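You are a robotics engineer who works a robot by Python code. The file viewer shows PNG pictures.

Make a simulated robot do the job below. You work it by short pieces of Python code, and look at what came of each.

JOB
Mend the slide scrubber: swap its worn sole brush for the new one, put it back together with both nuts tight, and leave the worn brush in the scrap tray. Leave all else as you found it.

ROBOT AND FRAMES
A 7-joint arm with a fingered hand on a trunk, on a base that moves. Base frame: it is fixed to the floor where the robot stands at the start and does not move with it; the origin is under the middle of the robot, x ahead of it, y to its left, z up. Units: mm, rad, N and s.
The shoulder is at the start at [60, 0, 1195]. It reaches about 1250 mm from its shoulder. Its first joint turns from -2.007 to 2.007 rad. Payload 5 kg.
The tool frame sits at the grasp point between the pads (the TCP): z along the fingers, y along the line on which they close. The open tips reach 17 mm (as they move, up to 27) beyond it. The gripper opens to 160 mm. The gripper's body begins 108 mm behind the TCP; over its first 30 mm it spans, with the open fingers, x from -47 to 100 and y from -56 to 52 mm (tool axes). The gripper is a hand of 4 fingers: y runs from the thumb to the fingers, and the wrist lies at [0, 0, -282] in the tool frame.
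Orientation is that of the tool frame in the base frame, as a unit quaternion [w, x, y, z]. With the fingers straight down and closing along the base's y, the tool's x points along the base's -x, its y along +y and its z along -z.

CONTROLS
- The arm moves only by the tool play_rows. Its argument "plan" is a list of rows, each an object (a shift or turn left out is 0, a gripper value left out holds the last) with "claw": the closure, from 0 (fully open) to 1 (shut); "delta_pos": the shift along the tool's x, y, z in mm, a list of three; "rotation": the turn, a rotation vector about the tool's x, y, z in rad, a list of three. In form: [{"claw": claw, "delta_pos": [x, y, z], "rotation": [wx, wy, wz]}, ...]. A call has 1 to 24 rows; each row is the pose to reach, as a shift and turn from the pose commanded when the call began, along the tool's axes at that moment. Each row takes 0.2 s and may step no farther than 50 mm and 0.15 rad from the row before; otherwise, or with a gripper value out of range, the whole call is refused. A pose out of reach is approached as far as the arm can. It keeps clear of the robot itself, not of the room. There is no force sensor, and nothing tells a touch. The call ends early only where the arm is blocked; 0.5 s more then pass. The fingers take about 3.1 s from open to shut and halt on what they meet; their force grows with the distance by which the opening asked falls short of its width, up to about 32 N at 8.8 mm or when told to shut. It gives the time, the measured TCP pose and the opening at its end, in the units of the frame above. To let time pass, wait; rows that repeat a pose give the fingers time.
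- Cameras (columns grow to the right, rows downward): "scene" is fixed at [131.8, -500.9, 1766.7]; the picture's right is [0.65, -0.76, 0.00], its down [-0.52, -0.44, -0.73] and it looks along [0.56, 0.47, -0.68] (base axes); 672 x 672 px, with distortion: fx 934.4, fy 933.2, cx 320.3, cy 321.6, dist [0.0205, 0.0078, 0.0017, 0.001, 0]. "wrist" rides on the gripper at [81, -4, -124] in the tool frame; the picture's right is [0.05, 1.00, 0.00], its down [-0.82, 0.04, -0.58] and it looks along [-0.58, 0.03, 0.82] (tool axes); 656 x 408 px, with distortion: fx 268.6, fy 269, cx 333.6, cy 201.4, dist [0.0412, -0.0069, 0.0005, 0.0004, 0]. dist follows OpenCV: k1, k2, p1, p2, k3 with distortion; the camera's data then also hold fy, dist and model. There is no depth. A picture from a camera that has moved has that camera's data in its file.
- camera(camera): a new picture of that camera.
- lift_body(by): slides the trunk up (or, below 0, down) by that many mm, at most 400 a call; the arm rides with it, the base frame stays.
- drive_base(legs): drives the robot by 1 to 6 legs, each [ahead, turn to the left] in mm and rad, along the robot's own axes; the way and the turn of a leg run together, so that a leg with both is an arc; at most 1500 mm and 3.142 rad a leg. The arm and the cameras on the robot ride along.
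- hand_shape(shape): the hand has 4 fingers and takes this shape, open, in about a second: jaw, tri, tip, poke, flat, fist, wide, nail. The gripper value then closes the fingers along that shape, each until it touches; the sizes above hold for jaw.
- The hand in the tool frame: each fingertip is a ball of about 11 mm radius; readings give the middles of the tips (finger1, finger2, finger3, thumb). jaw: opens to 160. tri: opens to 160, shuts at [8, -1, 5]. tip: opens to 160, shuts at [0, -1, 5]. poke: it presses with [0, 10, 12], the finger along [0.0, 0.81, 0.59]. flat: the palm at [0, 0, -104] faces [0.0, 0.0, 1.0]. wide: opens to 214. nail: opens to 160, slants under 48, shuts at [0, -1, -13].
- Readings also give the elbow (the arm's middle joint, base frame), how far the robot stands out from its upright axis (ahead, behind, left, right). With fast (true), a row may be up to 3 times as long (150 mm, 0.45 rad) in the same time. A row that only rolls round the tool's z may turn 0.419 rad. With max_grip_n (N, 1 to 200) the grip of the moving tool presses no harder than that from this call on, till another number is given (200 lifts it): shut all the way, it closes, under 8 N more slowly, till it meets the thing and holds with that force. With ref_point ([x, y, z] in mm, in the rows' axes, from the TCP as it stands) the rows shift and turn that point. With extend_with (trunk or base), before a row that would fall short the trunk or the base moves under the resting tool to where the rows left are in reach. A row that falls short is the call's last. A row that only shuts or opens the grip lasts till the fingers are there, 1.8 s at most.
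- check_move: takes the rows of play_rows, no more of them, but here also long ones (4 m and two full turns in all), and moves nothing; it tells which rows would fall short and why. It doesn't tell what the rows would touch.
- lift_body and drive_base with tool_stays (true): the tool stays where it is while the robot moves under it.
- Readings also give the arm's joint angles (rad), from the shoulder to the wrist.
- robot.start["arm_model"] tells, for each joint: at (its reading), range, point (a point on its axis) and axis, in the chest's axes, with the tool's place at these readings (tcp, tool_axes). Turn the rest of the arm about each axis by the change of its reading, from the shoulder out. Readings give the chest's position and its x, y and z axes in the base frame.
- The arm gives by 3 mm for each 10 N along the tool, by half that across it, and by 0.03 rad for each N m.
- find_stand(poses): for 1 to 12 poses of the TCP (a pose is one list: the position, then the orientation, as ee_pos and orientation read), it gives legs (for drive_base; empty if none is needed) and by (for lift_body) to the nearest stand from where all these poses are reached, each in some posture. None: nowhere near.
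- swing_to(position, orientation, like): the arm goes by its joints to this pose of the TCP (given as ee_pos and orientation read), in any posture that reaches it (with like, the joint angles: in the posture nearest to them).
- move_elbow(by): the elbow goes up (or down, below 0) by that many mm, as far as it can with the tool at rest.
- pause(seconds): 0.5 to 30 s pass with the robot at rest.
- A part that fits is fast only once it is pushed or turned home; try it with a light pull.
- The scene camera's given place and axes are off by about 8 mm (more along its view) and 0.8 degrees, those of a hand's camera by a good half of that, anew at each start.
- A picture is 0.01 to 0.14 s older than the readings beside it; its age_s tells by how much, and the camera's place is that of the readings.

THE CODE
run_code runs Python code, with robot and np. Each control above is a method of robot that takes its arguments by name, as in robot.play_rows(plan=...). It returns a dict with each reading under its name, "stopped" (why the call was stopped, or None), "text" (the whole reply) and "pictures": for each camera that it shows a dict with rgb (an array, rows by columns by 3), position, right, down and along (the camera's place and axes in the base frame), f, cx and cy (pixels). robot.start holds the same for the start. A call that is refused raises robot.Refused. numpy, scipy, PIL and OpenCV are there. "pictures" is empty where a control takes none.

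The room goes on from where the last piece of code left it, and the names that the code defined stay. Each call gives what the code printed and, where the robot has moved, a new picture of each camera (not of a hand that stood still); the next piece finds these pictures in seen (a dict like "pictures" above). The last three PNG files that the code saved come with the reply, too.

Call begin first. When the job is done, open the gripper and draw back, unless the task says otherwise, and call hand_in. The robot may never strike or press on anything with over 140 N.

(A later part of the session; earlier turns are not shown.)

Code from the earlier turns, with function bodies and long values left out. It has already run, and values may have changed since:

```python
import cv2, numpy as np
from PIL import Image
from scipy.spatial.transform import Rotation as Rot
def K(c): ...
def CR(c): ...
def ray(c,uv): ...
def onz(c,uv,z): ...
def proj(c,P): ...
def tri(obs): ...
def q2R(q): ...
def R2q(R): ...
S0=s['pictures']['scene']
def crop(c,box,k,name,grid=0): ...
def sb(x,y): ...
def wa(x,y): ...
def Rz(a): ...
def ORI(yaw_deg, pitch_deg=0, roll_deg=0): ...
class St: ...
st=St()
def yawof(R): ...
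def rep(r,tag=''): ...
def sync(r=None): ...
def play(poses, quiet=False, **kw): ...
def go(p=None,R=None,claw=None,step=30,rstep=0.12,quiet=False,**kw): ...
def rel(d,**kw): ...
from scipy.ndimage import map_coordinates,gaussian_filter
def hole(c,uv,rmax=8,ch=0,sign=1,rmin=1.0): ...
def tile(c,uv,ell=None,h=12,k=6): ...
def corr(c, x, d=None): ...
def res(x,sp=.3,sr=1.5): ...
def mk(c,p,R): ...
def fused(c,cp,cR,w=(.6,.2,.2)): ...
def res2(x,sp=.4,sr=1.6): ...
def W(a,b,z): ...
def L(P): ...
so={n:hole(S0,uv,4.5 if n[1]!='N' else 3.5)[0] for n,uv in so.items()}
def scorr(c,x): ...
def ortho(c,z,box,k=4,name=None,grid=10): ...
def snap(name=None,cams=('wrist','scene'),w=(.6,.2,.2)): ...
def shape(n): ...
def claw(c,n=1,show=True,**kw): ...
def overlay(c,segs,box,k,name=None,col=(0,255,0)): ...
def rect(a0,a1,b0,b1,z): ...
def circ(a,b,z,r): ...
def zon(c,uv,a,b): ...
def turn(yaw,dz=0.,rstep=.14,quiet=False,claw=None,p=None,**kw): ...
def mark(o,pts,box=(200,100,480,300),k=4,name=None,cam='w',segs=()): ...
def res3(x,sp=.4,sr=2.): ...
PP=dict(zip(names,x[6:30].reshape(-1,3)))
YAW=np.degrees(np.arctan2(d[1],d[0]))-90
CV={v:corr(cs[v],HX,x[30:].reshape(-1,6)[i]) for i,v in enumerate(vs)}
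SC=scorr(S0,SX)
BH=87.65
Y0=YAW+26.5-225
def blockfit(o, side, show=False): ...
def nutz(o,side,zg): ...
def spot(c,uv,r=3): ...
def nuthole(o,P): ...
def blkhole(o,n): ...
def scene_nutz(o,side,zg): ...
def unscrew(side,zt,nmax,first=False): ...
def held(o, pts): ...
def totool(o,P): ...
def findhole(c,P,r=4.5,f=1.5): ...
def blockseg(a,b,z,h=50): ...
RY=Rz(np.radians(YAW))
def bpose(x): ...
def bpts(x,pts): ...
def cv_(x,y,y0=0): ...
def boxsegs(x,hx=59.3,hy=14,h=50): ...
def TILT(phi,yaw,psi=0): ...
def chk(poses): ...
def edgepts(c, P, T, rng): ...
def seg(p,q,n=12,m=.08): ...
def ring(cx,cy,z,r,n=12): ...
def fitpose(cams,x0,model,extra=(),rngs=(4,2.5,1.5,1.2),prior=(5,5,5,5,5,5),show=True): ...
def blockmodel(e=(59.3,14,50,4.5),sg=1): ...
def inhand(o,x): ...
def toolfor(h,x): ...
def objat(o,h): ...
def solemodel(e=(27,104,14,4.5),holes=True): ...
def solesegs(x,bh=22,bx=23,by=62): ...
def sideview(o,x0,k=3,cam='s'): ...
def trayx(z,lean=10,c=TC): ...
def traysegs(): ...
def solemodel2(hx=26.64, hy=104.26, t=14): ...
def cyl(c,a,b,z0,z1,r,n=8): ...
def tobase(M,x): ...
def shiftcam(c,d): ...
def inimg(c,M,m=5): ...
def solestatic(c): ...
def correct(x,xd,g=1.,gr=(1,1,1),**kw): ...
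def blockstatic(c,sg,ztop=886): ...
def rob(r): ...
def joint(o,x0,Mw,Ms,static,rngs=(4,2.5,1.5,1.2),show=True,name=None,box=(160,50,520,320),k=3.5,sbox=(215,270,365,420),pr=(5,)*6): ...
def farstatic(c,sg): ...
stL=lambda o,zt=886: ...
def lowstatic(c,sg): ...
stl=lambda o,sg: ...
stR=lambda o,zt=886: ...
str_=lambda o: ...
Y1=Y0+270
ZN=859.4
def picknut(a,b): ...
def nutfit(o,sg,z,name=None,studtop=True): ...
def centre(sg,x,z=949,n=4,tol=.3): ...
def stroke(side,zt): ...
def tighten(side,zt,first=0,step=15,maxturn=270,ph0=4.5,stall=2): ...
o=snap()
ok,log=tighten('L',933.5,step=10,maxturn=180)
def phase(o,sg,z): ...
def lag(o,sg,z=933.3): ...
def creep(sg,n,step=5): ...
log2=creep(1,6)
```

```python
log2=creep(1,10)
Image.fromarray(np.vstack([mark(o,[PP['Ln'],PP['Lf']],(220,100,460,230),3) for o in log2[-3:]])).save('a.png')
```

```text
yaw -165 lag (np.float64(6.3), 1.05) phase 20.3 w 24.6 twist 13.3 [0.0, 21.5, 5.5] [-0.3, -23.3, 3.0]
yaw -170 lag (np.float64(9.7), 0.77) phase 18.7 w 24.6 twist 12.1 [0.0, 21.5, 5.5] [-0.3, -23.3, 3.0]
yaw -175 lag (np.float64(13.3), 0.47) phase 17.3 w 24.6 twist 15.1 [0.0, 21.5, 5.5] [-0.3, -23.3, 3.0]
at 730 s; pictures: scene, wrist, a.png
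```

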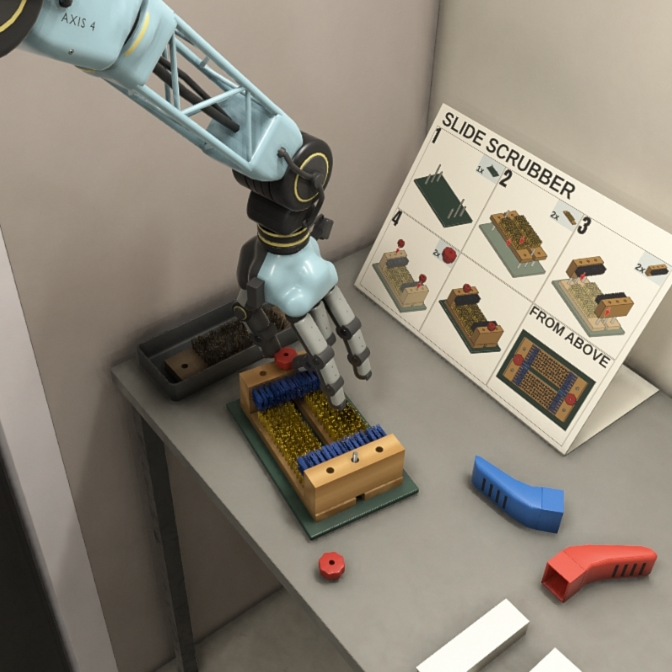

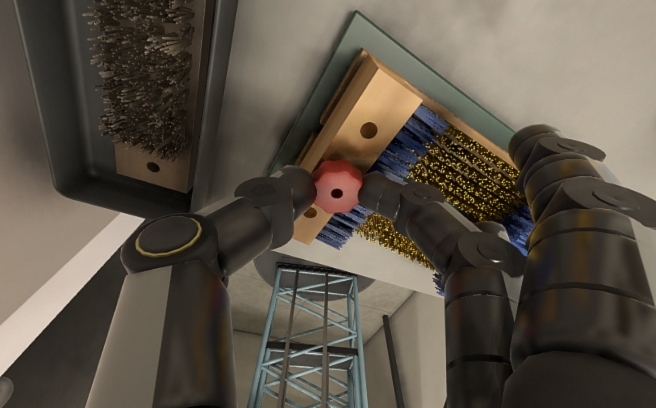

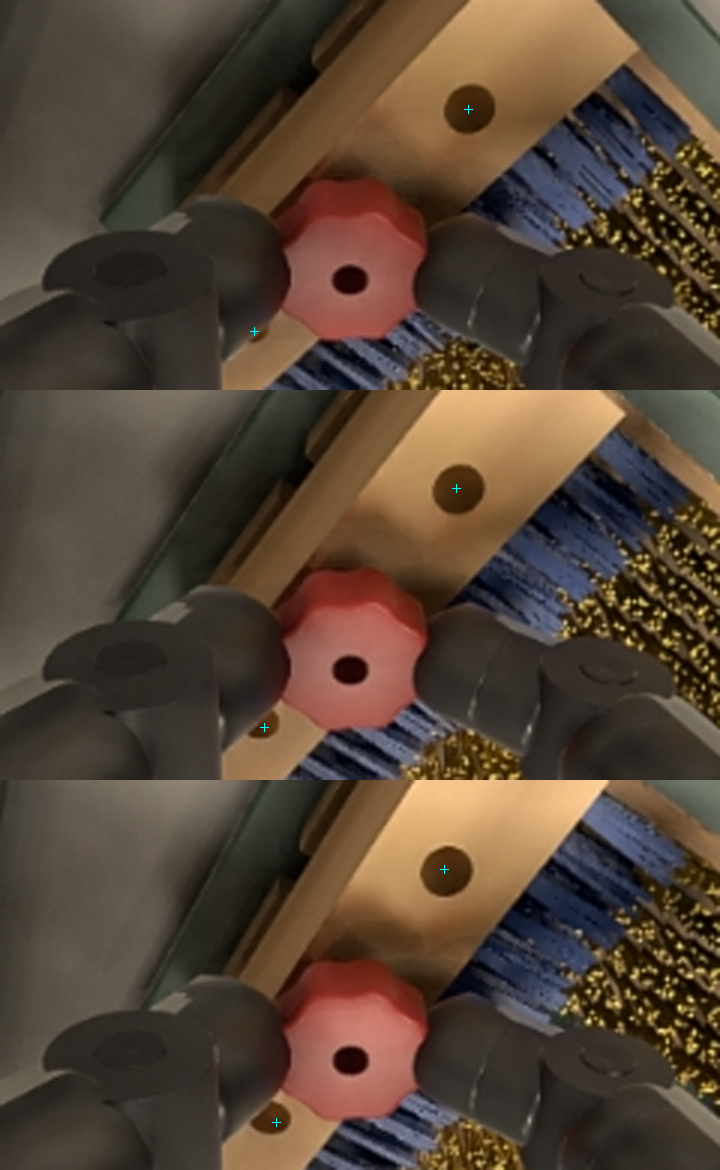

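```python
for k in range(3): creep(1,1)
claw(.7,2);o=snap();print(phase(o,1,933.2),scene_nutz(o,'L',933.2))
rel([0,0,25],step=6,quiet=True)
turn(Y1,p=W(0,BH,990),rstep=.14,quiet=True);oL=snap('L_tight');print(phase(oL,1,933.2),scene_nutz(oL,'L',933.2))
go(W(-72.2,-164.4,990),quiet=True)
o=picknut(-72.2,-164.4)
go(W(0,-BH,985),step=25,quiet=True)
go(W(0,-BH,960),step=5,quiet=True);o0=snap()
x,ob=nutfit(o0,-1,960,'a.png')
go(W(0,-BH,949),step=2,quiet=True);o0=snap()
x2,ob=nutfit(o0,-1,949,'a.png')
```

```text
yaw -180 lag (np.float64(1.6), 0.69) phase 0.6 w 24.6 twist 12.4 [0.0, 21.5, 5.5] [-0.3, -23.3, 3.0]
yaw -185 lag (np.float64(5.5), 0.8) phase -0.5 w 24.6 twist 11.6 [0.0, 21.5, 5.5] [-0.3, -23.3, 3.0]
yaw -190 lag (np.float64(7.5), 0.78) phase -3.5 w 24.6 twist 16.8 [0.0, 21.5, 5.5] [-0.3, -23.3, 3.0]
claw 0.700 t 734.0 w 50.0 [[29.9, 121.9, -12.2], [-0.1, 34.6, 5.6], [-29.8, 124.5, -14.0], [0.1, -37.4, 3.4]]
(-1.0, 0.8) (np.float64(933.0670441302977), np.float64(0.05072303280547885))
(-1.2, 0.51) (np.float64(933.0822973207006), np.float64(0.06871120653255502))
claw 1.000 t 750.9 w 23.9 [[30.4, 98.8, 2.7], [-0.2, 21.8, 5.9], [-30.0, 97.9, 4.1], [0.0, -22.1, 2.8]]
nut px [338.82 195.28] 23.9
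obj [ -0.95 -85.77 960.19  -0.01   0.     0.  ] cam [ 0.31 -0.27  0.91] [ 0.53  0.65 -1.14] n [20, 69, 20] med 0.26
obj [ -1.41 -85.59 949.24  -0.01   0.     0.  ] cam [0.16 0.03 0.95] [ 0.42  0.61 -0.34] n [20, 50, 20] med 0.25
at 758 s; pictures: scene, wrist, a.png
```

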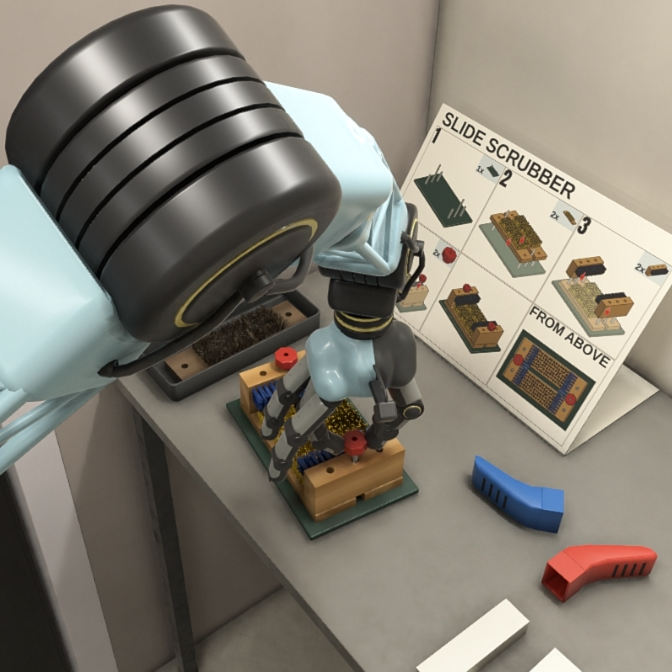

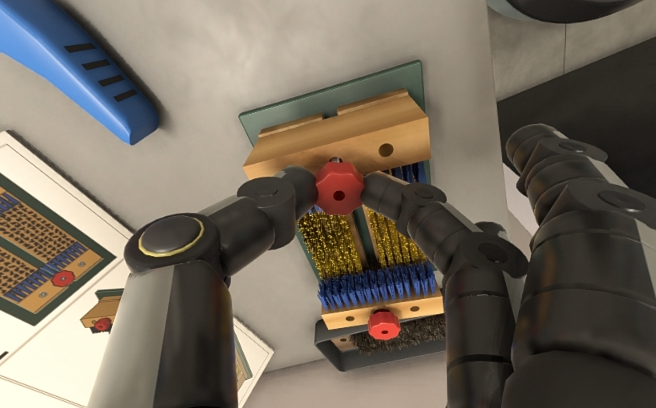

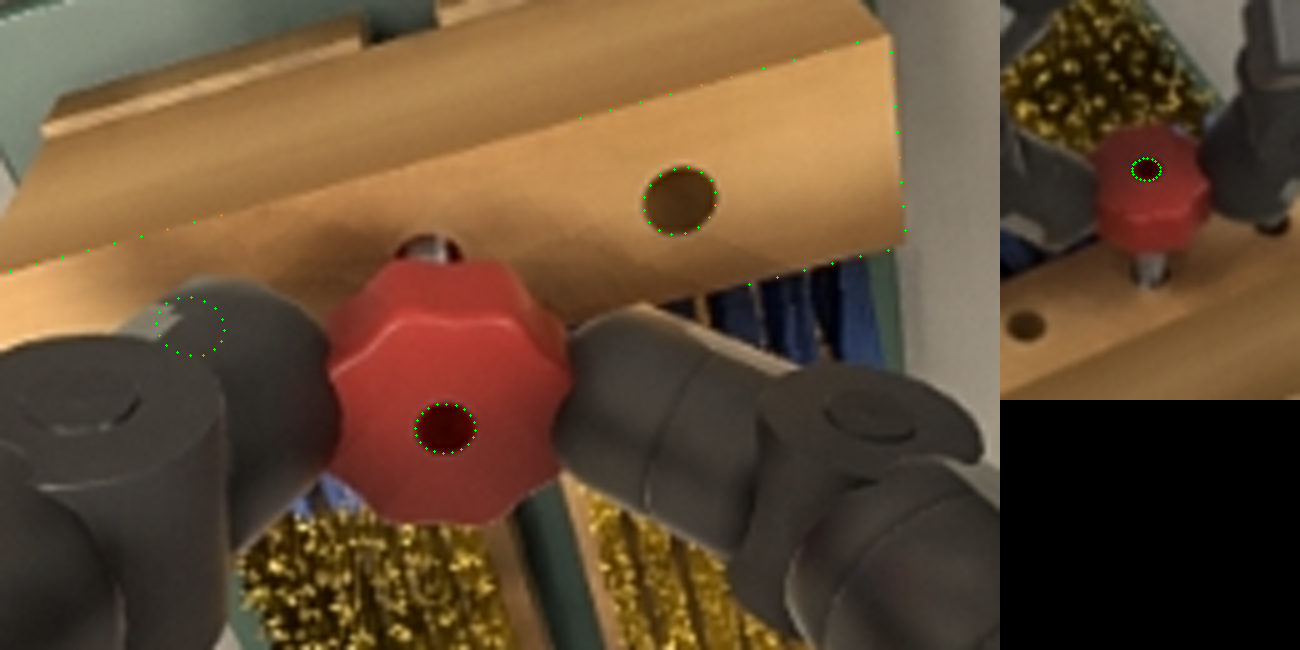

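```python
go(W(0,-BH,985),step=8,quiet=True)
go(W(-62,-185,985),quiet=True);go(W(-62,-185,870),quiet=True);go(W(-62,-185,859.3),step=2,quiet=True)
claw(.8,1,show=False);claw(.74,2)
for it in range(4):
    o=snap();u=nuthole(o,np.r_[o['cp'][:2],ZN]);c=o['w']
    d=onz(c,u,ZN)-np.r_[c['tp'][:2],ZN];print(u,RY.T@d)
    if np.hypot(*d[:2])<.45: break
    go(np.r_[st.p[:2]+d[:2]*.9,859.6],quiet=True)
o1=o
claw(.8,2,show=False);claw(1.,5,max_grip_n=8);claw(1.,4,max_grip_n=200)
rel([0,0,10],step=3,quiet=True);o=snap();print(nuthole(o,o['cp']),st.last['width'])
Image.fromarray(np.vstack([mark(q,[],(280,140,400,230),7) for q in (o1,o)])).save('a.png')
```

```text
claw 0.740 t 765.5 w 42.6 [[30.2, 123.6, -15.1], [-0.2, 30.8, 6.7], [-29.9, 124.8, -14.2], [0.3, -34.0, 4.2]]
[337.42 193.49] [-0.91  0.02  0.  ]
[335.68 192.2 ] [-0.07 -0.43  0.  ]
claw 1.000 t 769.4 w 24.2 [[30.1, 106.2, 0.4], [0.2, 22.4, 6.2], [-30.3, 100.8, 1.5], [-0.8, -23.9, 4.2]]
claw 1.000 t 770.5 w 24.0 [[29.8, 104.9, -0.7], [0.1, 20.9, 5.7], [-29.7, 95.8, 4.3], [-0.3, -23.3, 2.7]]
[337.19 193.72] 24.0
at 772 s; pictures: scene, wrist, a.png
```

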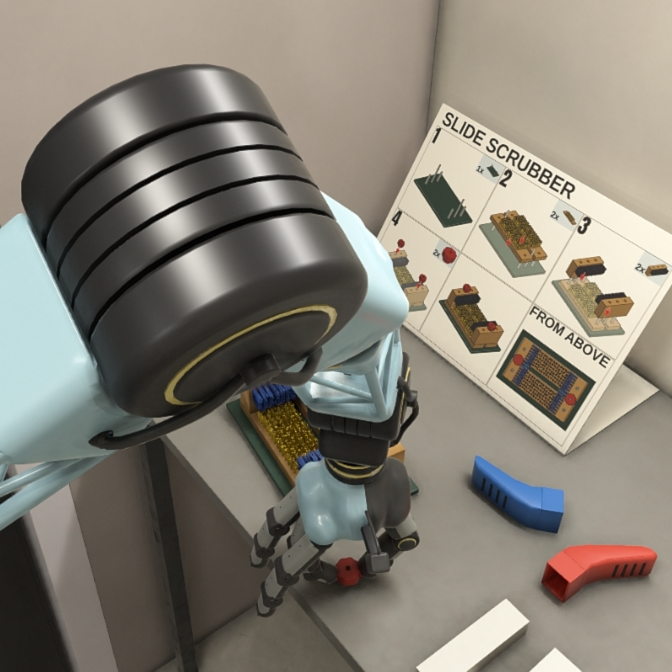

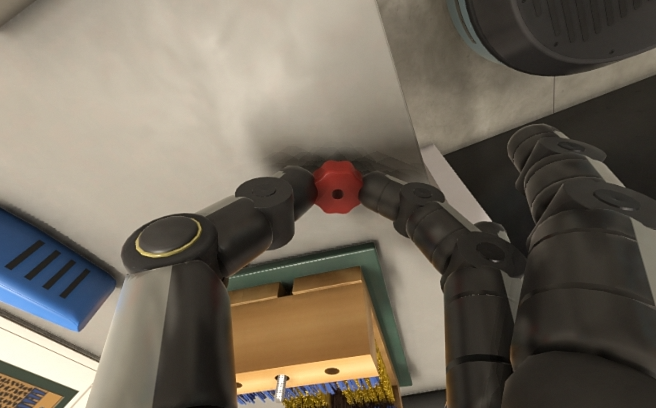

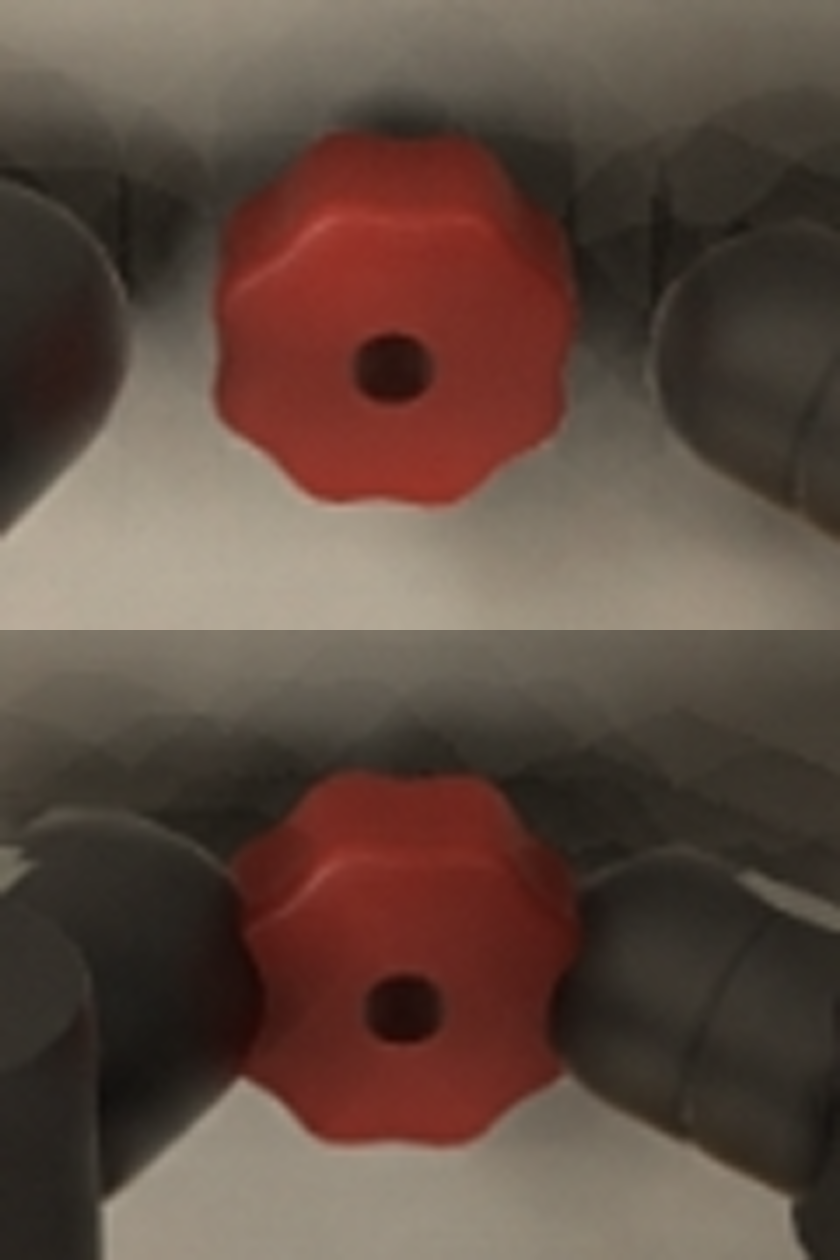

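```python
rel([0,0,115],step=20,quiet=True)
go(W(0,-BH,985),step=25,quiet=True)
go(W(0,-BH,957),step=5,quiet=True)
offs=[]
for z in (953,951,949):
    go(W(0,-BH,z),step=2,quiet=True);o0=snap();x,ob=nutfit(o0,-1,z,'a.png');offs.append(x[:2]-[0,-BH])
off=np.mean(offs,0);print(off)
```

```text
obj [ -0.6  -87.2  953.65  -0.01   0.    -0.  ] cam [-0.04 -0.24  1.29] [-0.12  0.75 -0.54] n [20, 56, 20] med 0.26
obj [ -0.36 -87.3  952.24  -0.01   0.     0.  ] cam [0.09 0.1  1.11] [ 0.45  0.74 -0.32] n [20, 55, 20] med 0.34
obj [ -0.31 -86.77 949.44  -0.01   0.     0.  ] cam [ 0.12 -0.06  1.  ] [ 0.14  0.78 -0.87] n [20, 52, 20] med 0.28
[-0.42  0.56]
at 778 s; pictures: scene, wrist, a.png
```

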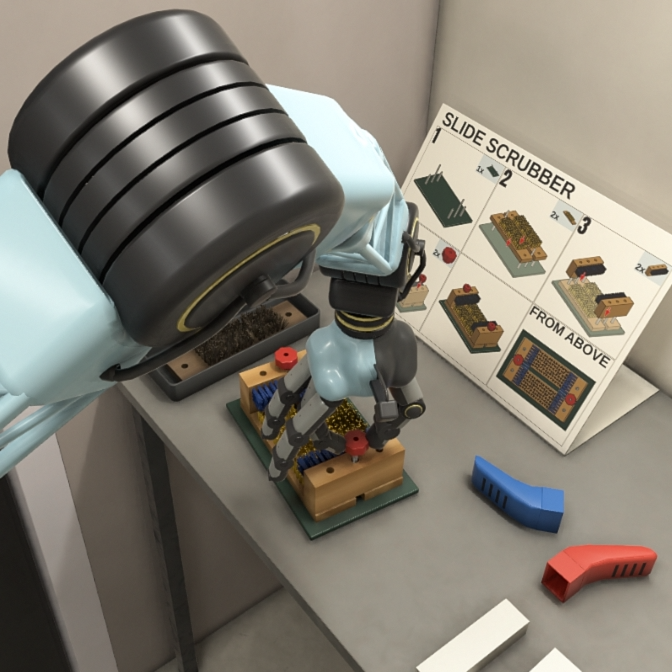

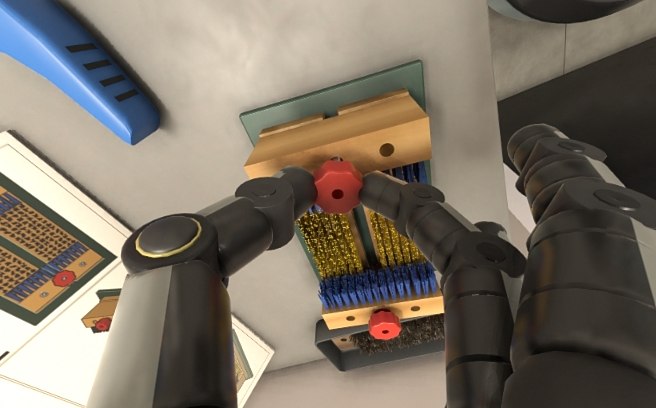

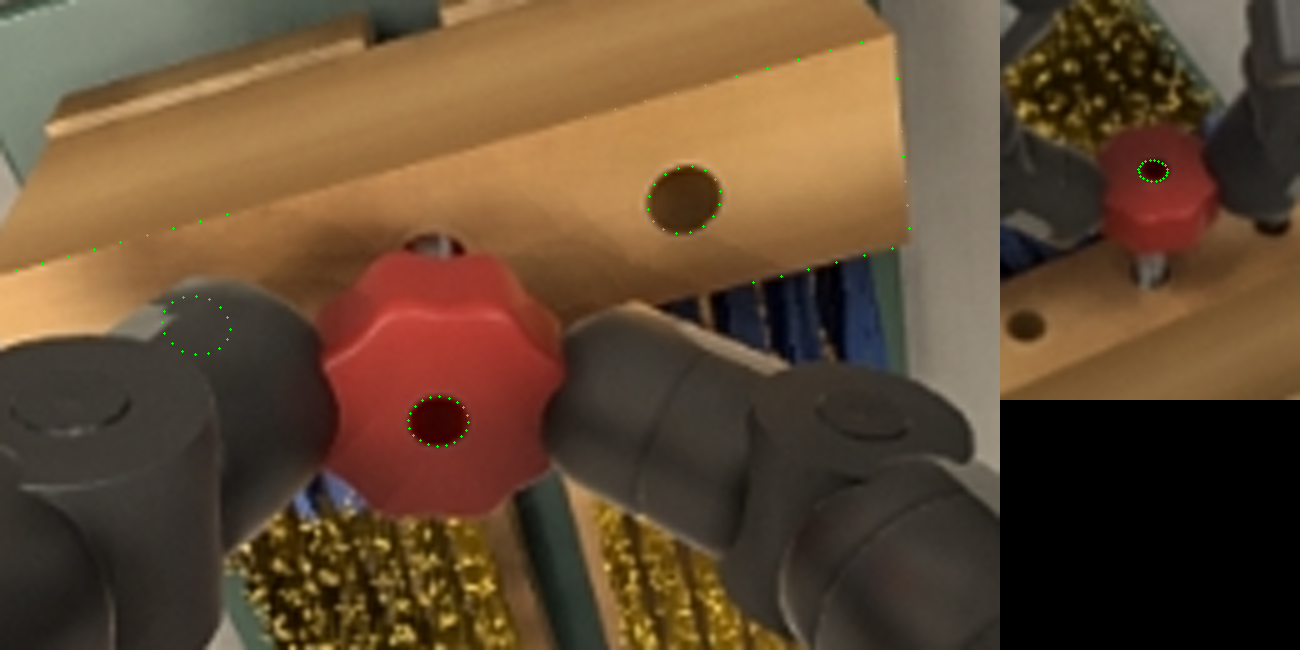

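```python
a_,b_=-off[0],-BH-off[1]
go(W(a_,b_,948),quiet=True)
go(W(a_,b_,943),step=.8,quiet=True);o0=snap();x,ob=nutfit(o0,-1,943.6,'a.png')
assert x[2]<944.6
go(W(a_,b_,938.5),step=.8,quiet=True);o0=snap();print(scene_nutz(o0,'R',939))
go(W(a_,b_,935.3),step=.8);o0=snap();print(scene_nutz(o0,'R',937.3));x,ob=nutfit(o0,-1,937.3,'a.png')
```

```text
obj [ -0.2  -87.26 942.91  -0.01   0.    -0.  ] cam [0.26 0.26 1.04] [0.33 0.11 0.21] n [20, 40, 20] med 0.26
(np.float64(939.3451116936923), np.float64(0.07234536219999654))
 t 783.1 p [697.8 -93.8 937.8] err [-0.68  0.75  2.5 ] rerr(mrad) [ 3.8  6.2 -1.1] yaw 49.8 w 24.1 
(np.float64(937.0307796015586), np.float64(0.1095690424463669))
obj [  0.27 -86.11 935.28  -0.01   0.     0.  ] cam [0.18 0.28 1.16] [ 0.7   0.52 -0.06] n [20, 40, 20] med 0.33
at 783 s; pictures: scene, wrist, a.png
```

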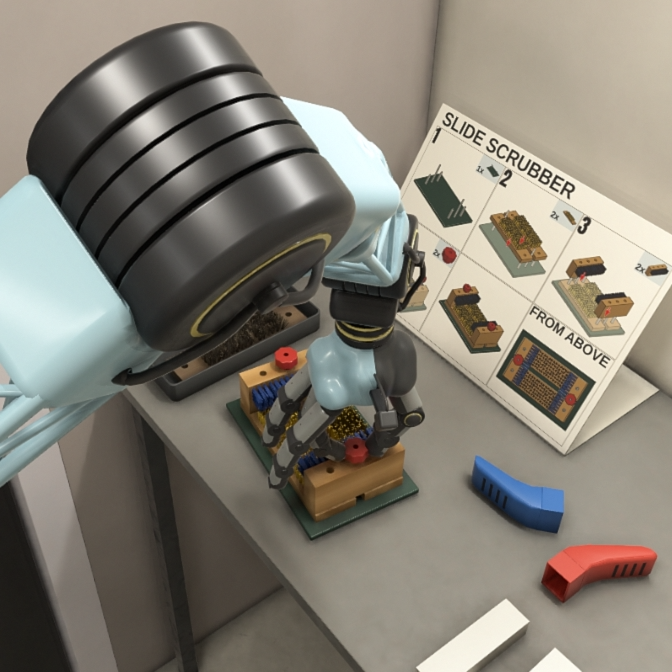

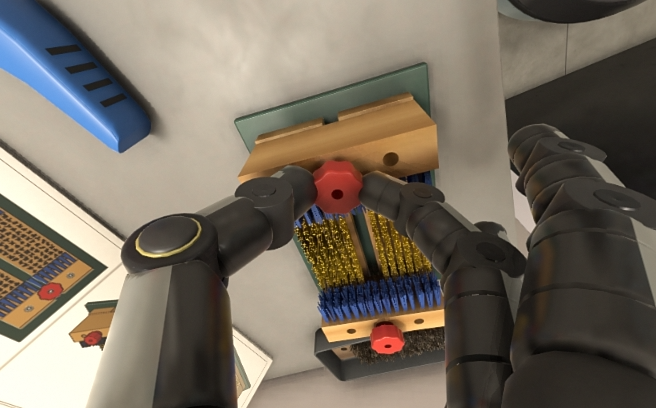

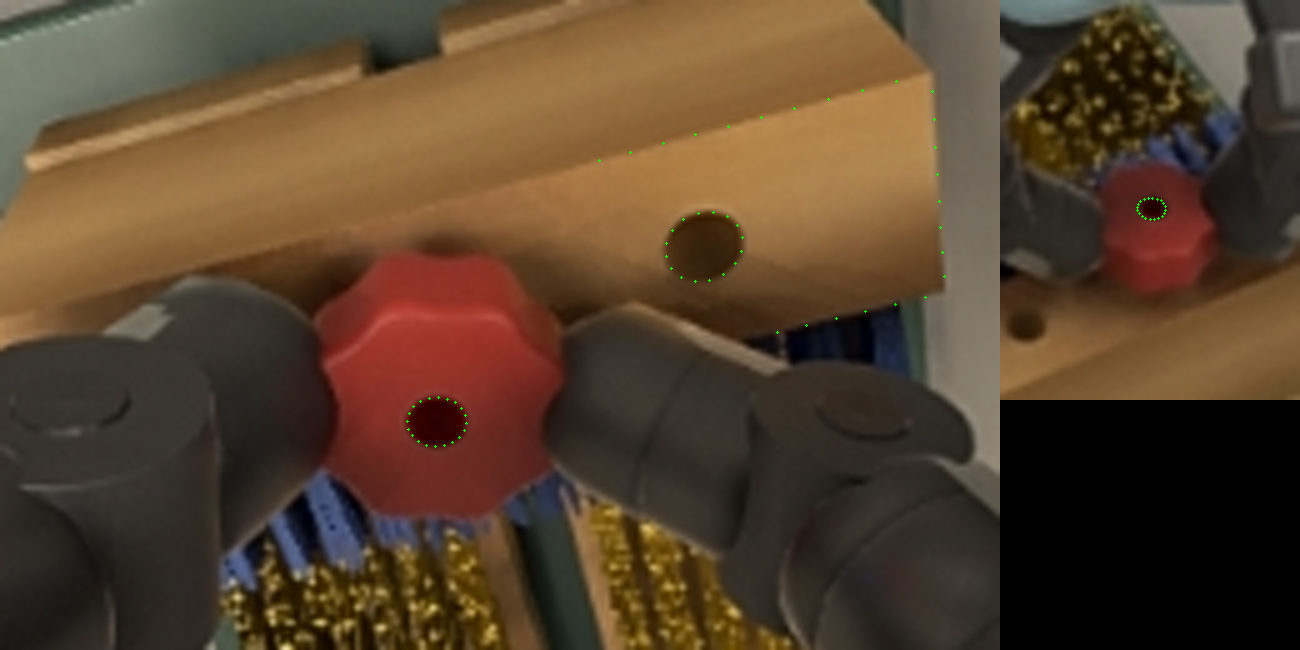

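```python
turn(Y0,p=W(0,-BH,935.0))
oa=snap();rel([0,0,4.5],step=1.5,quiet=True);ob=snap()
print(nuthole(oa,oa['cp']),nuthole(ob,ob['cp']),blkhole(oa,'Rf'),blkhole(ob,'Rf'))
rel([0,0,-3],step=1.5,quiet=True)
claw(.72,2);turn(Y1,rstep=.41,quiet=True);oc=snap();zt=scene_nutz(oc,'R',936.5)[0];print(zt,phase(oc,-1,zt))
assert 936<zt<936.9
for k in range(3): zt,o=stroke('R',zt)
Image.fromarray(np.vstack([mark(q,[],(220,100,460,230),3) for q in (oa,ob,o)])).save('a.png')
```

```text
t 790.6 p [698.9 -93.7 936.2] err [0.61 0.17 1.2 ] rerr(mrad) [-6.3  0.2  0.1] yaw 139.9 w 23.8 
   q [-0.143, 0.688, -0.377, 1.855, 0.377, 0.668, 1.817] [0.1, 20.9, 5.7] [0.4, -22.7, 2.9]
[336.81 193.67] [336.54 193.25] [321.97 122.16] [321.05 122.02]
claw 0.720 t 793.5 w 46.0 [[29.7, 123.6, -13.5], [-0.4, 32.4, 5.5], [-30.0, 124.1, -14.1], [-0.3, -35.7, 3.6]]
936.496504394185 (3.9, 0.56)
z 935.63 (0.02) w 24.3 phase (6.3, 0.75) (4.8, 0.54)
z 934.95 (0.03) w 22.5 phase (5.0, 0.8) (5.1, 0.47)
z 934.40 (0.04) w 24.6 phase (5.3, 0.79) (5.4, 0.47)
at 842 s; pictures: scene, wrist, a.png
```

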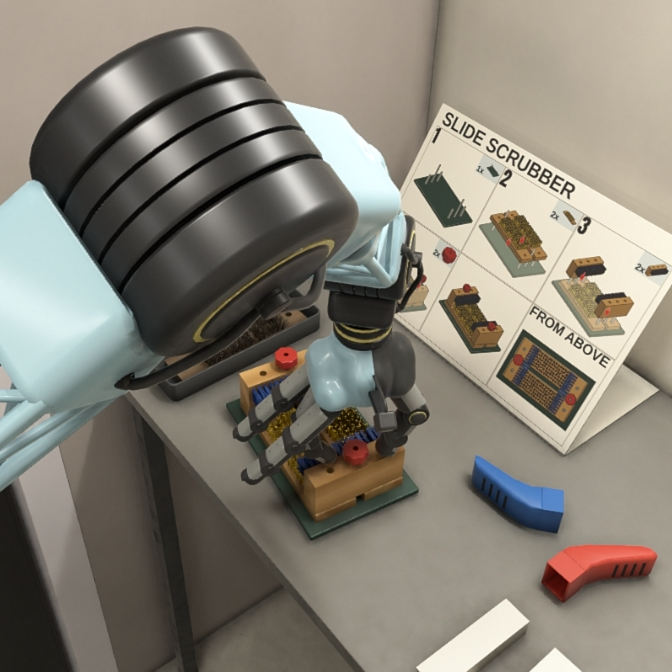

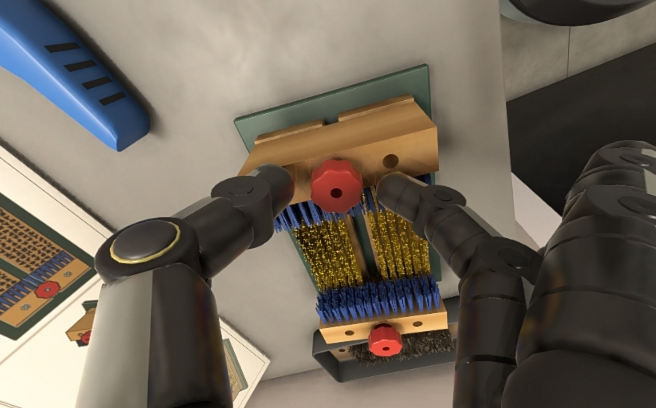

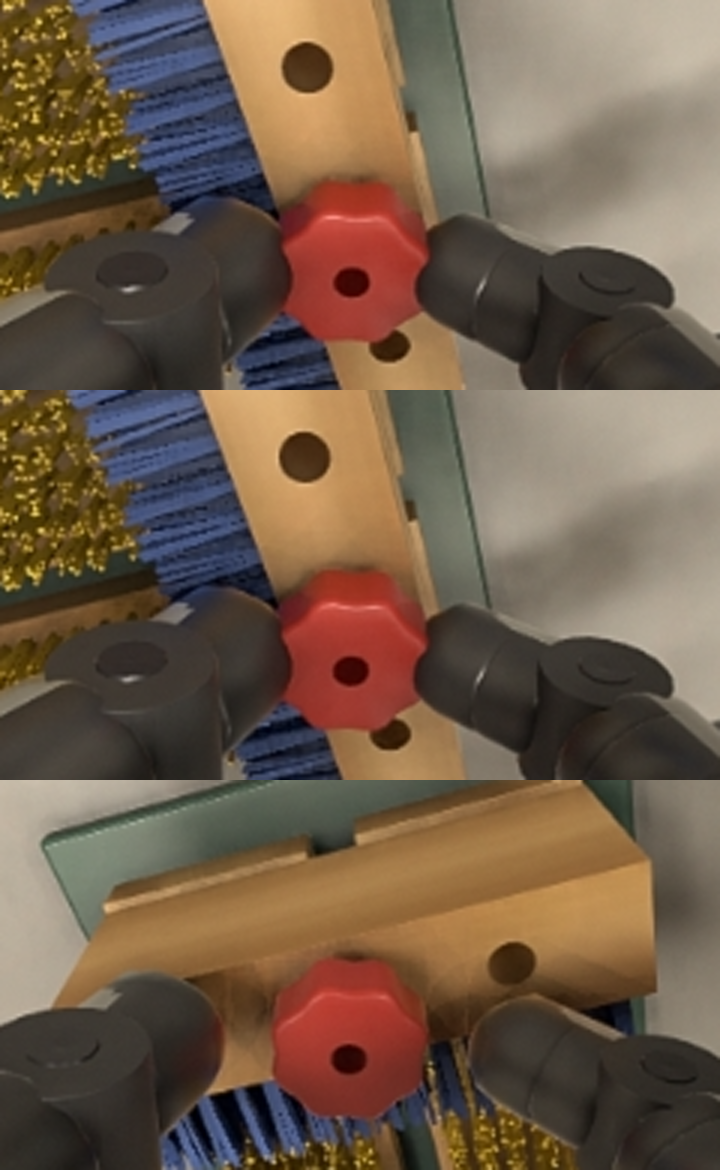

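```python
zt,o=stroke('R',934.3)
go(W(0,-BH,933.8),quiet=True);claw(1.,3)
turn(Y1-100,dz=-.3,quiet=True)
log3=[]
for k in range(13): log3+=creep(-1,1,10)
Image.fromarray(np.vstack([np.hstack([mark(o,[],(290,145,385,225),4) for o in log3[i:i+4]]) for i in (1,5,9)])).save('a.png')
```

```text
z 933.55 (0.07) w 22.1 phase (5.6, 0.72) (4.6, 0.5)
claw 1.000 t 861.1 w 23.3 [[30.0, 101.8, 1.7], [0.0, 21.0, 4.7], [-31.0, 102.7, 0.4], [-0.4, -22.7, 4.2]]
yaw -60 lag (np.float64(1.7), 0.62) phase -14.3 w 23.3 twist -2.1 [0.0, 21.0, 4.7] [-0.1, -22.9, 2.7]
yaw -70 lag (np.float64(2.5), 0.56) phase 21.5 w 23.7 twist 4.3 [0.0, 21.0, 4.7] [-0.2, -22.1, 2.9]
yaw -80 lag (np.float64(1.9), 0.54) phase 10.9 w 23.7 twist 4.8 [0.0, 21.0, 4.7] [-0.2, -22.1, 2.9]
yaw -90 lag (np.float64(2.4), 0.54) phase 1.4 w 23.7 twist 5.2 [0.0, 21.0, 4.7] [-0.1, -23.4, 2.6]
yaw -100 lag (np.float64(2.9), 0.54) phase -8.1 w 23.7 twist 8.4 [0.0, 21.0, 4.7] [0.3, -22.5, 2.9]
yaw -110 lag (np.float64(3.0), 0.55) phase -18.0 w 23.7 twist 3.2 [0.0, 21.0, 4.7] [0.5, -22.1, 2.6]
yaw -120 lag (np.float64(3.5), 0.52) phase 17.5 w 23.7 twist 6.9 [0.0, 21.0, 4.7] [0.5, -22.1, 2.6]
yaw -130 lag (np.float64(3.7), 0.53) phase 7.7 w 23.7 twist 7.8 [0.0, 21.0, 4.7] [0.5, -22.1, 2.6]
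yaw -140 lag (np.float64(4.3), 0.57) phase -1.7 w 23.7 twist 11.0 [0.0, 21.0, 4.7] [-0.2, -23.3, 4.3]
yaw -150 lag (np.float64(5.6), 0.53) phase -10.4 w 23.7 twist 9.0 [0.0, 21.0, 4.7] [-0.2, -23.3, 4.3]
yaw -160 lag (np.float64(5.3), 0.54) phase -20.7 w 23.7 twist 13.2 [0.0, 21.0, 4.7] [-0.2, -23.3, 4.3]
yaw -170 lag (np.float64(5.8), 0.61) phase 14.8 w 23.7 twist 12.1 [0.0, 21.0, 4.7] [-0.2, -23.3, 4.3]
yaw -180 lag (np.float64(9.7), 0.82) phase 8.7 w 23.7 twist 8.4 [0.0, 21.0, 4.7] [-0.2, -23.3, 4.3]
at 879 s; pictures: scene, wrist, a.png
```

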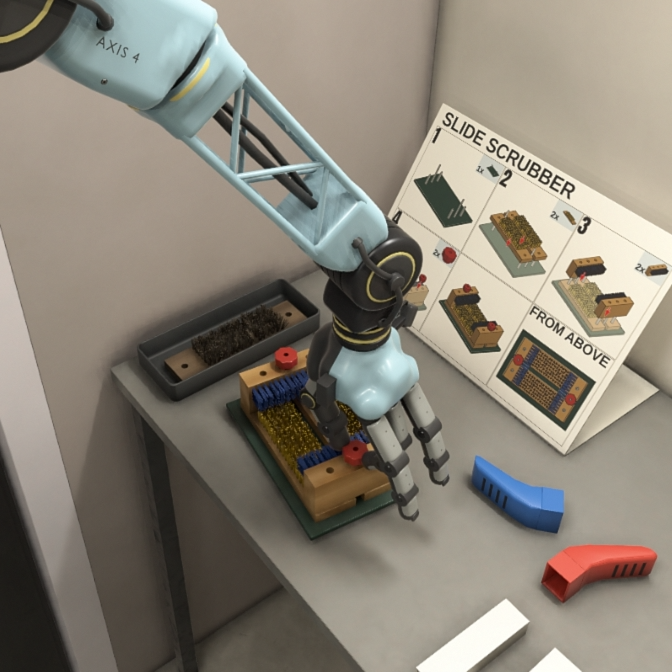

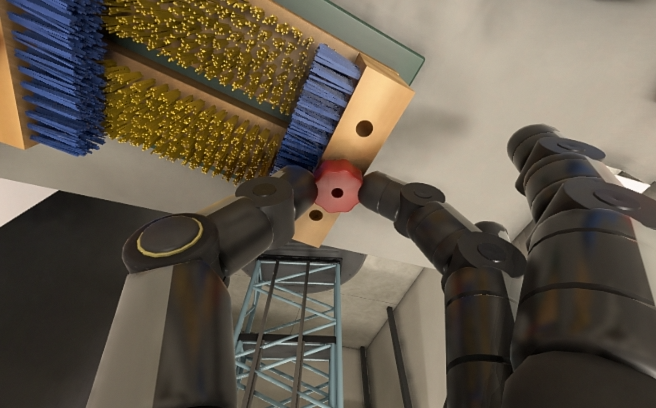

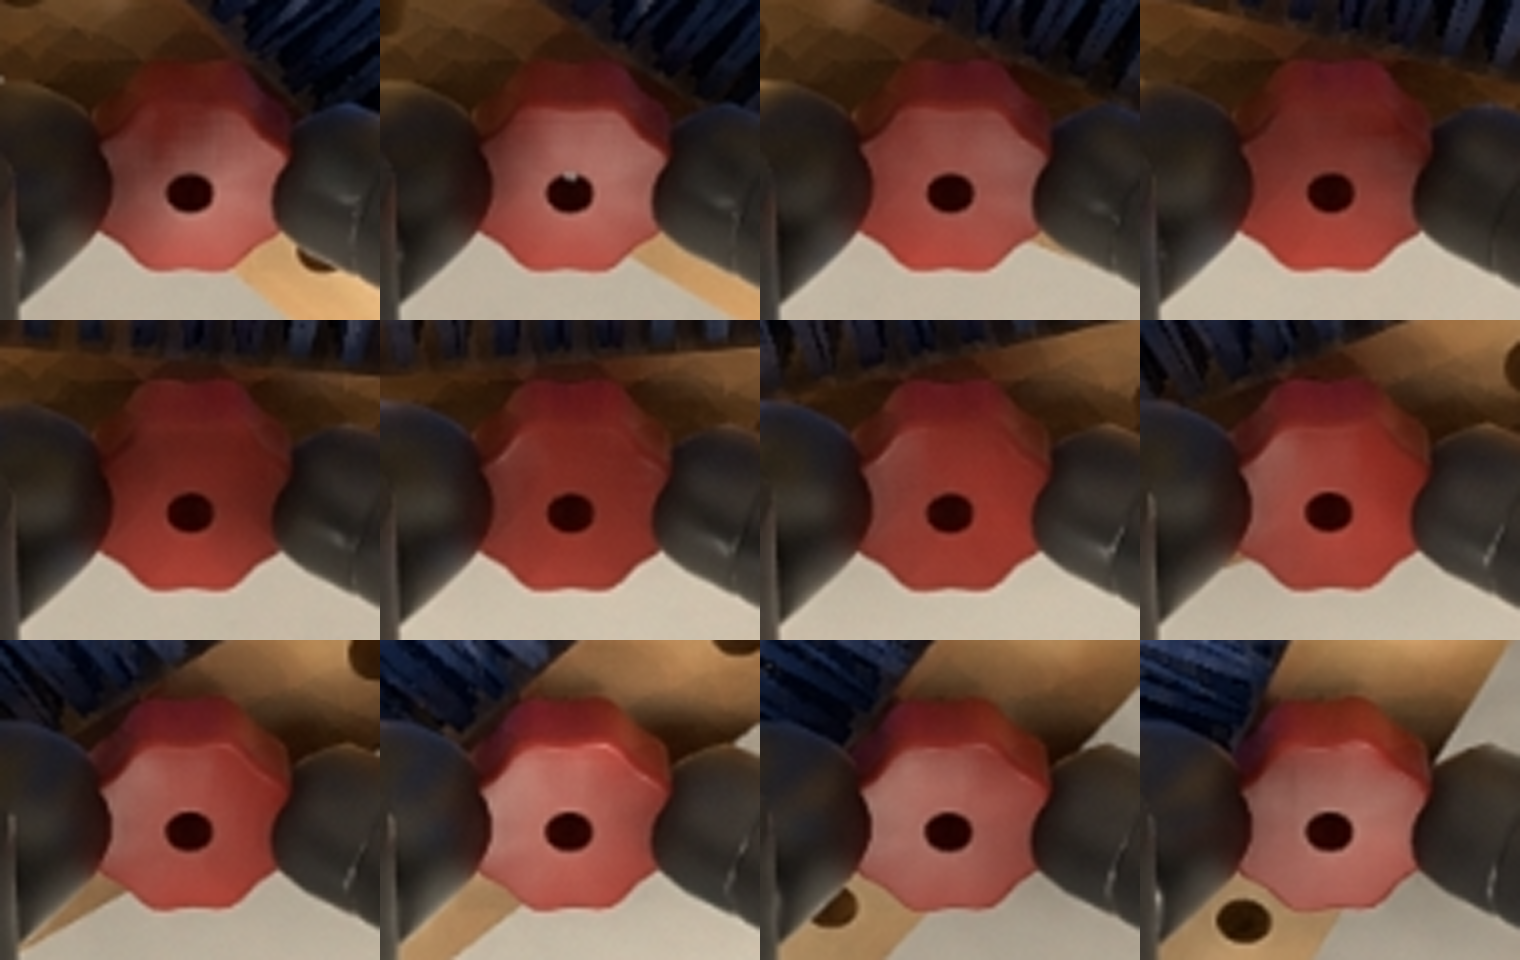

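```python
claw(.72,2,show=False)
turn(-85.1,rstep=.3,dz=.3,quiet=True);o=snap();ph=phase(o,-1,933.3);print('released phase',ph,scene_nutz(o,'R',933.3))
def regrip_yaw(ph,near): 
    y=Y1+ph-4;return y+45*round((near-y)/45)
turn(regrip_yaw(ph[0],-85),p=W(0,-BH,933.5),quiet=True);claw(1.,4)
log3=[]
for k in range(7):
    log3+=creep(-1,1,10)
    if abs(lag(log3[-1],-1)[0])>14: break
Image.fromarray(np.hstack([mark(o,[],(290,145,385,225),3) for o in log3[-5:]])).save('a.png')
```

```text
released phase (6.6, 0.54) (np.float64(933.1152845887888), np.float64(0.045128140613769574))
claw 1.000 t 886.1 w 23.6 [[30.4, 98.8, 1.2], [0.1, 21.0, 6.2], [-29.8, 99.6, 3.0], [-0.3, -22.6, 3.6]]
yaw -93 lag (np.float64(5.9), 0.57) phase 2.5 w 23.2 twist 16.0 [0.1, 21.0, 6.2] [-0.3, -22.6, 3.6]
yaw -103 lag (np.float64(6.3), 0.55) phase -7.1 w 23.2 twist 13.4 [0.1, 21.0, 6.2] [-0.3, -22.6, 3.6]
yaw -113 lag (np.float64(6.9), 0.55) phase -16.5 w 23.4 twist 16.3 [0.1, 21.0, 6.2] [-0.3, -22.6, 3.6]
yaw -123 lag (np.float64(8.3), 0.56) phase 19.9 w 23.4 twist 13.8 [0.1, 21.0, 6.2] [-0.3, -22.6, 3.6]
yaw -133 lag (np.float64(9.1), 0.52) phase 10.7 w 23.4 twist 21.0 [0.1, 21.0, 6.2] [-0.3, -22.6, 3.6]
yaw -143 lag (np.float64(10.1), 0.53) phase 1.7 w 23.4 twist 23.2 [0.1, 21.0, 6.2] [-0.3, -22.6, 3.6]
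yaw -153 lag (np.float64(11.9), 0.52) phase -6.5 w 23.3 twist 19.8 [0.1, 21.0, 6.2] [-0.3, -22.6, 3.6]
at 894 s; pictures: scene, wrist, a.png
```

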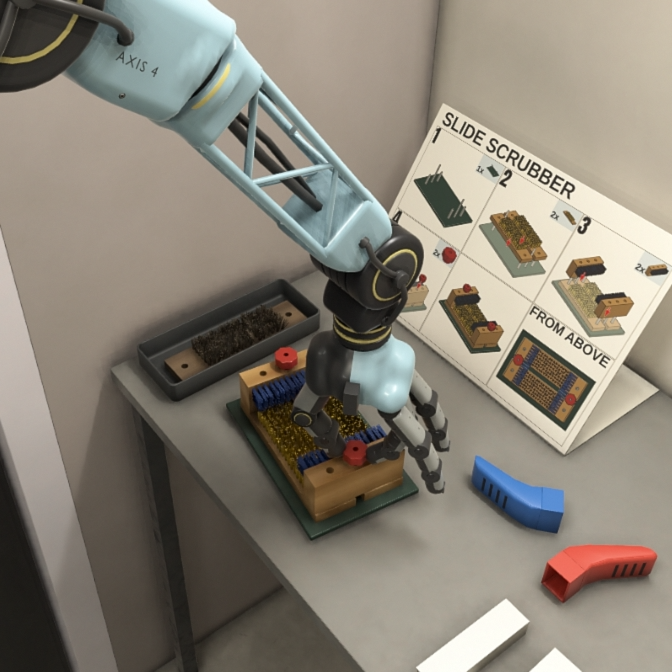

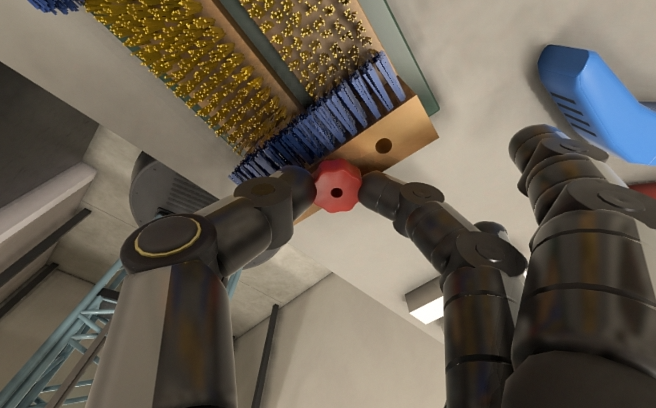

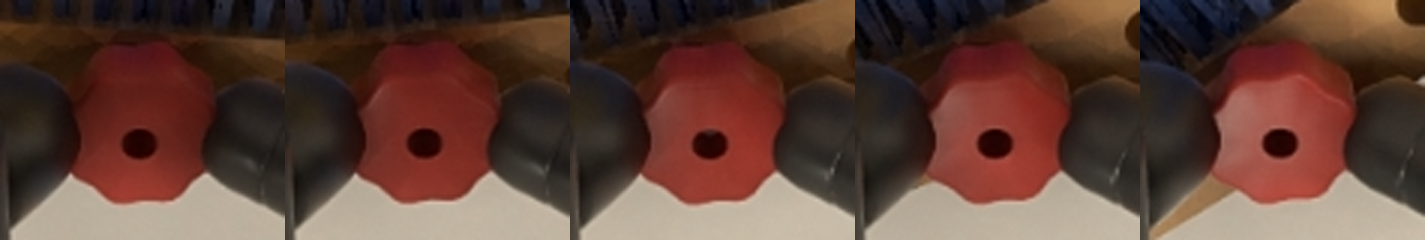

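```python
claw(.7,2,show=False);o=snap();print('R released',phase(o,-1,933.1),scene_nutz(o,'R',933.1),'start',scene_nutz({'s':SC},'R',933.3))
rel([0,0,30],step=6,quiet=True)
turn(Y1-5.2,p=W(.1,BH+.5,975),quiet=True)
go(W(.1,BH+.5,945),quiet=True);go(W(.1,BH+.5,933.5),step=4,quiet=True);o=snap();print(phase(o,1,933.1))
claw(1.,5)
log4=[]
for k in range(5): log4+=creep(1,1,10)
claw(.7,2,show=False);o=snap();print('L released',phase(o,1,933.1),scene_nutz(o,'L',933.1))
Image.fromarray(np.hstack([mark(o,[],(290,145,385,225),3) for o in log4[-5:]])).save('a.png')
```

```text
R released (-4.3, 0.58) (np.float64(933.0380090184979), np.float64(0.07198993490561634)) start (np.float64(933.4465562555182), np.float64(0.05517770072742678))
(-0.7, 0.52)
claw 1.000 t 906.7 w 21.5 [[29.9, 102.0, 2.0], [0.4, 20.6, 5.8], [-29.8, 106.4, -0.4], [0.1, -22.3, 3.1]]
yaw 35 lag (np.float64(5.9), 0.57) phase -5.3 w 21.6 twist 12.6 [0.4, 20.6, 5.8] [0.1, -22.3, 3.1]
yaw 25 lag (np.float64(6.2), 0.56) phase -15.0 w 21.6 twist 15.3 [0.4, 20.6, 5.8] [0.1, -22.3, 3.1]
yaw 15 lag (np.float64(7.0), 0.58) phase 20.8 w 21.7 twist 16.8 [0.4, 20.6, 5.8] [0.1, -22.3, 3.1]
yaw 5 lag (np.float64(8.4), 0.59) phase 12.2 w 21.7 twist 16.6 [0.4, 20.6, 5.8] [0.1, -22.3, 3.1]
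yaw -5 lag (np.float64(10.7), 0.55) phase 4.5 w 21.7 twist 15.1 [0.4, 20.6, 5.8] [0.1, -23.6, 3.3]
L released (5.3, 0.52) (np.float64(933.0001699212232), np.float64(0.04724423756846363))
at 915 s; pictures: scene, wrist, a.png
```

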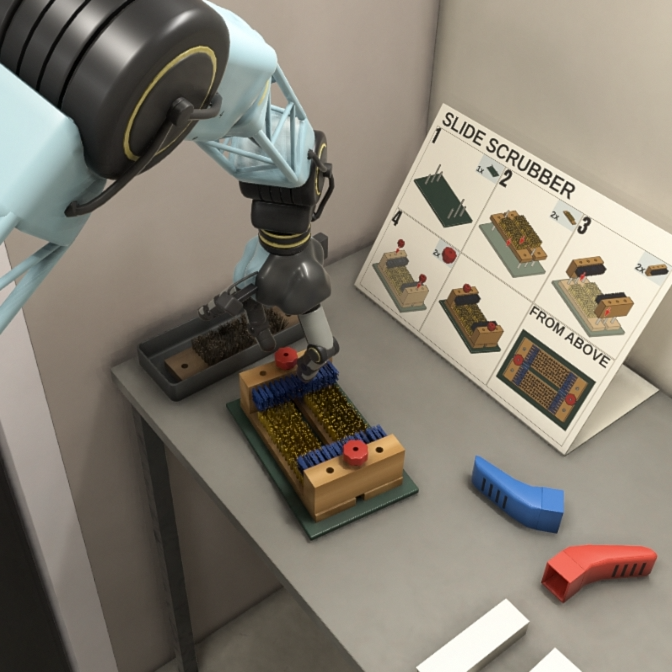

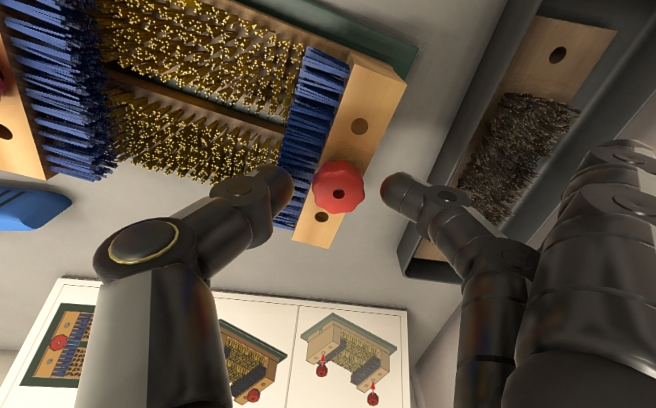

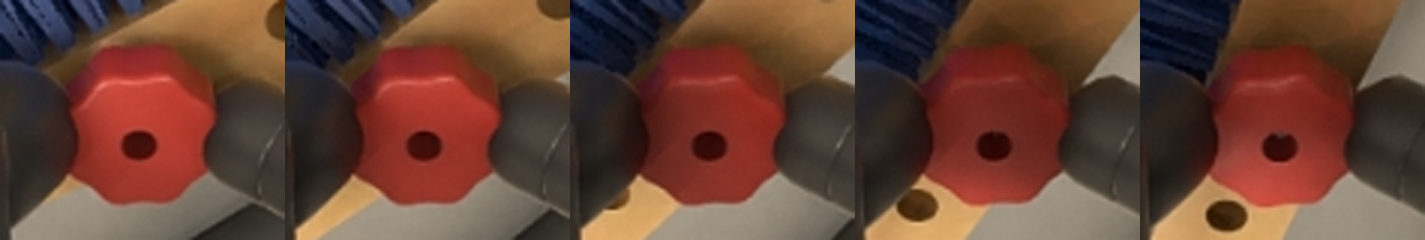

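```python
rel([0,0,30],step=6,quiet=True)
turn(-21,p=[700,0,1020],quiet=True)
shape('jaw');claw(0.,2)
go([680,-10,1020],ORI(-21,20),quiet=True);of=snap('final_top')
go([620,10,1060],ORI(-21),quiet=True);og=snap()
turn(0,p=[505,164,1054])
robot.pause(seconds=3)
oe=snap('end')
print(scene_nutz(oe,'L',933.1),scene_nutz(oe,'R',933.1))
for n in ('Ln','Lf','Rn','Rf'): print(n,hole(oe['s'],so[n],4.5)[0]-so[n])
Image.fromarray(np.hstack([crop(c,(215,335,435,550),4,None) for c in (S0,oe['s'])])).save('a.png')
Image.fromarray(np.hstack([ortho(c,914.4,(-80,80,-130,130),3,grid=0) for c in (CV['v7'],of['w'])])).save('b.png')
d=np.abs(oe['s']['rgb'].astype(int)-S0['rgb'].astype(int)).max(2)
Image.fromarray(np.clip(d*4,0,255).astype(np.uint8)).save('c.png')
```

```text
jaw 159.0 [[30.2, 89.0, 9.5], [0.1, 87.3, 7.4], [-29.9, 91.4, 6.3], [1.0, -87.3, 6.3]]
claw 0.000 t 919.1 w 159.8 [[30.2, 89.0, 9.5], [-0.4, 90.9, 6.7], [-30.3, 90.0, 5.8], [0.0, -91.8, 4.6]]
 t 923.6 p [ 505.5  163.5 1055.5] err [ 0.5 -0.5  1.5] rerr(mrad) [0. 0. 0.] yaw 0.0 w 159.9 
   q [0.335, 0.302, 0.773, 2.246, -0.328, 0.7, -0.901] [-0.4, 90.9, 6.7] [0.0, -91.8, 4.6]
(np.float64(933.0463094437849), np.float64(0.040566885953637666)) (np.float64(933.0274642190016), np.float64(0.050339743611516496))
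Ln [-0.11 -0.12]
Lf [0.13 0.17]
Rn [-0.27  0.39]
Rf [-0.02  0.77]
at 927 s; pictures: scene, wrist, a.png, b.png, c.png
```

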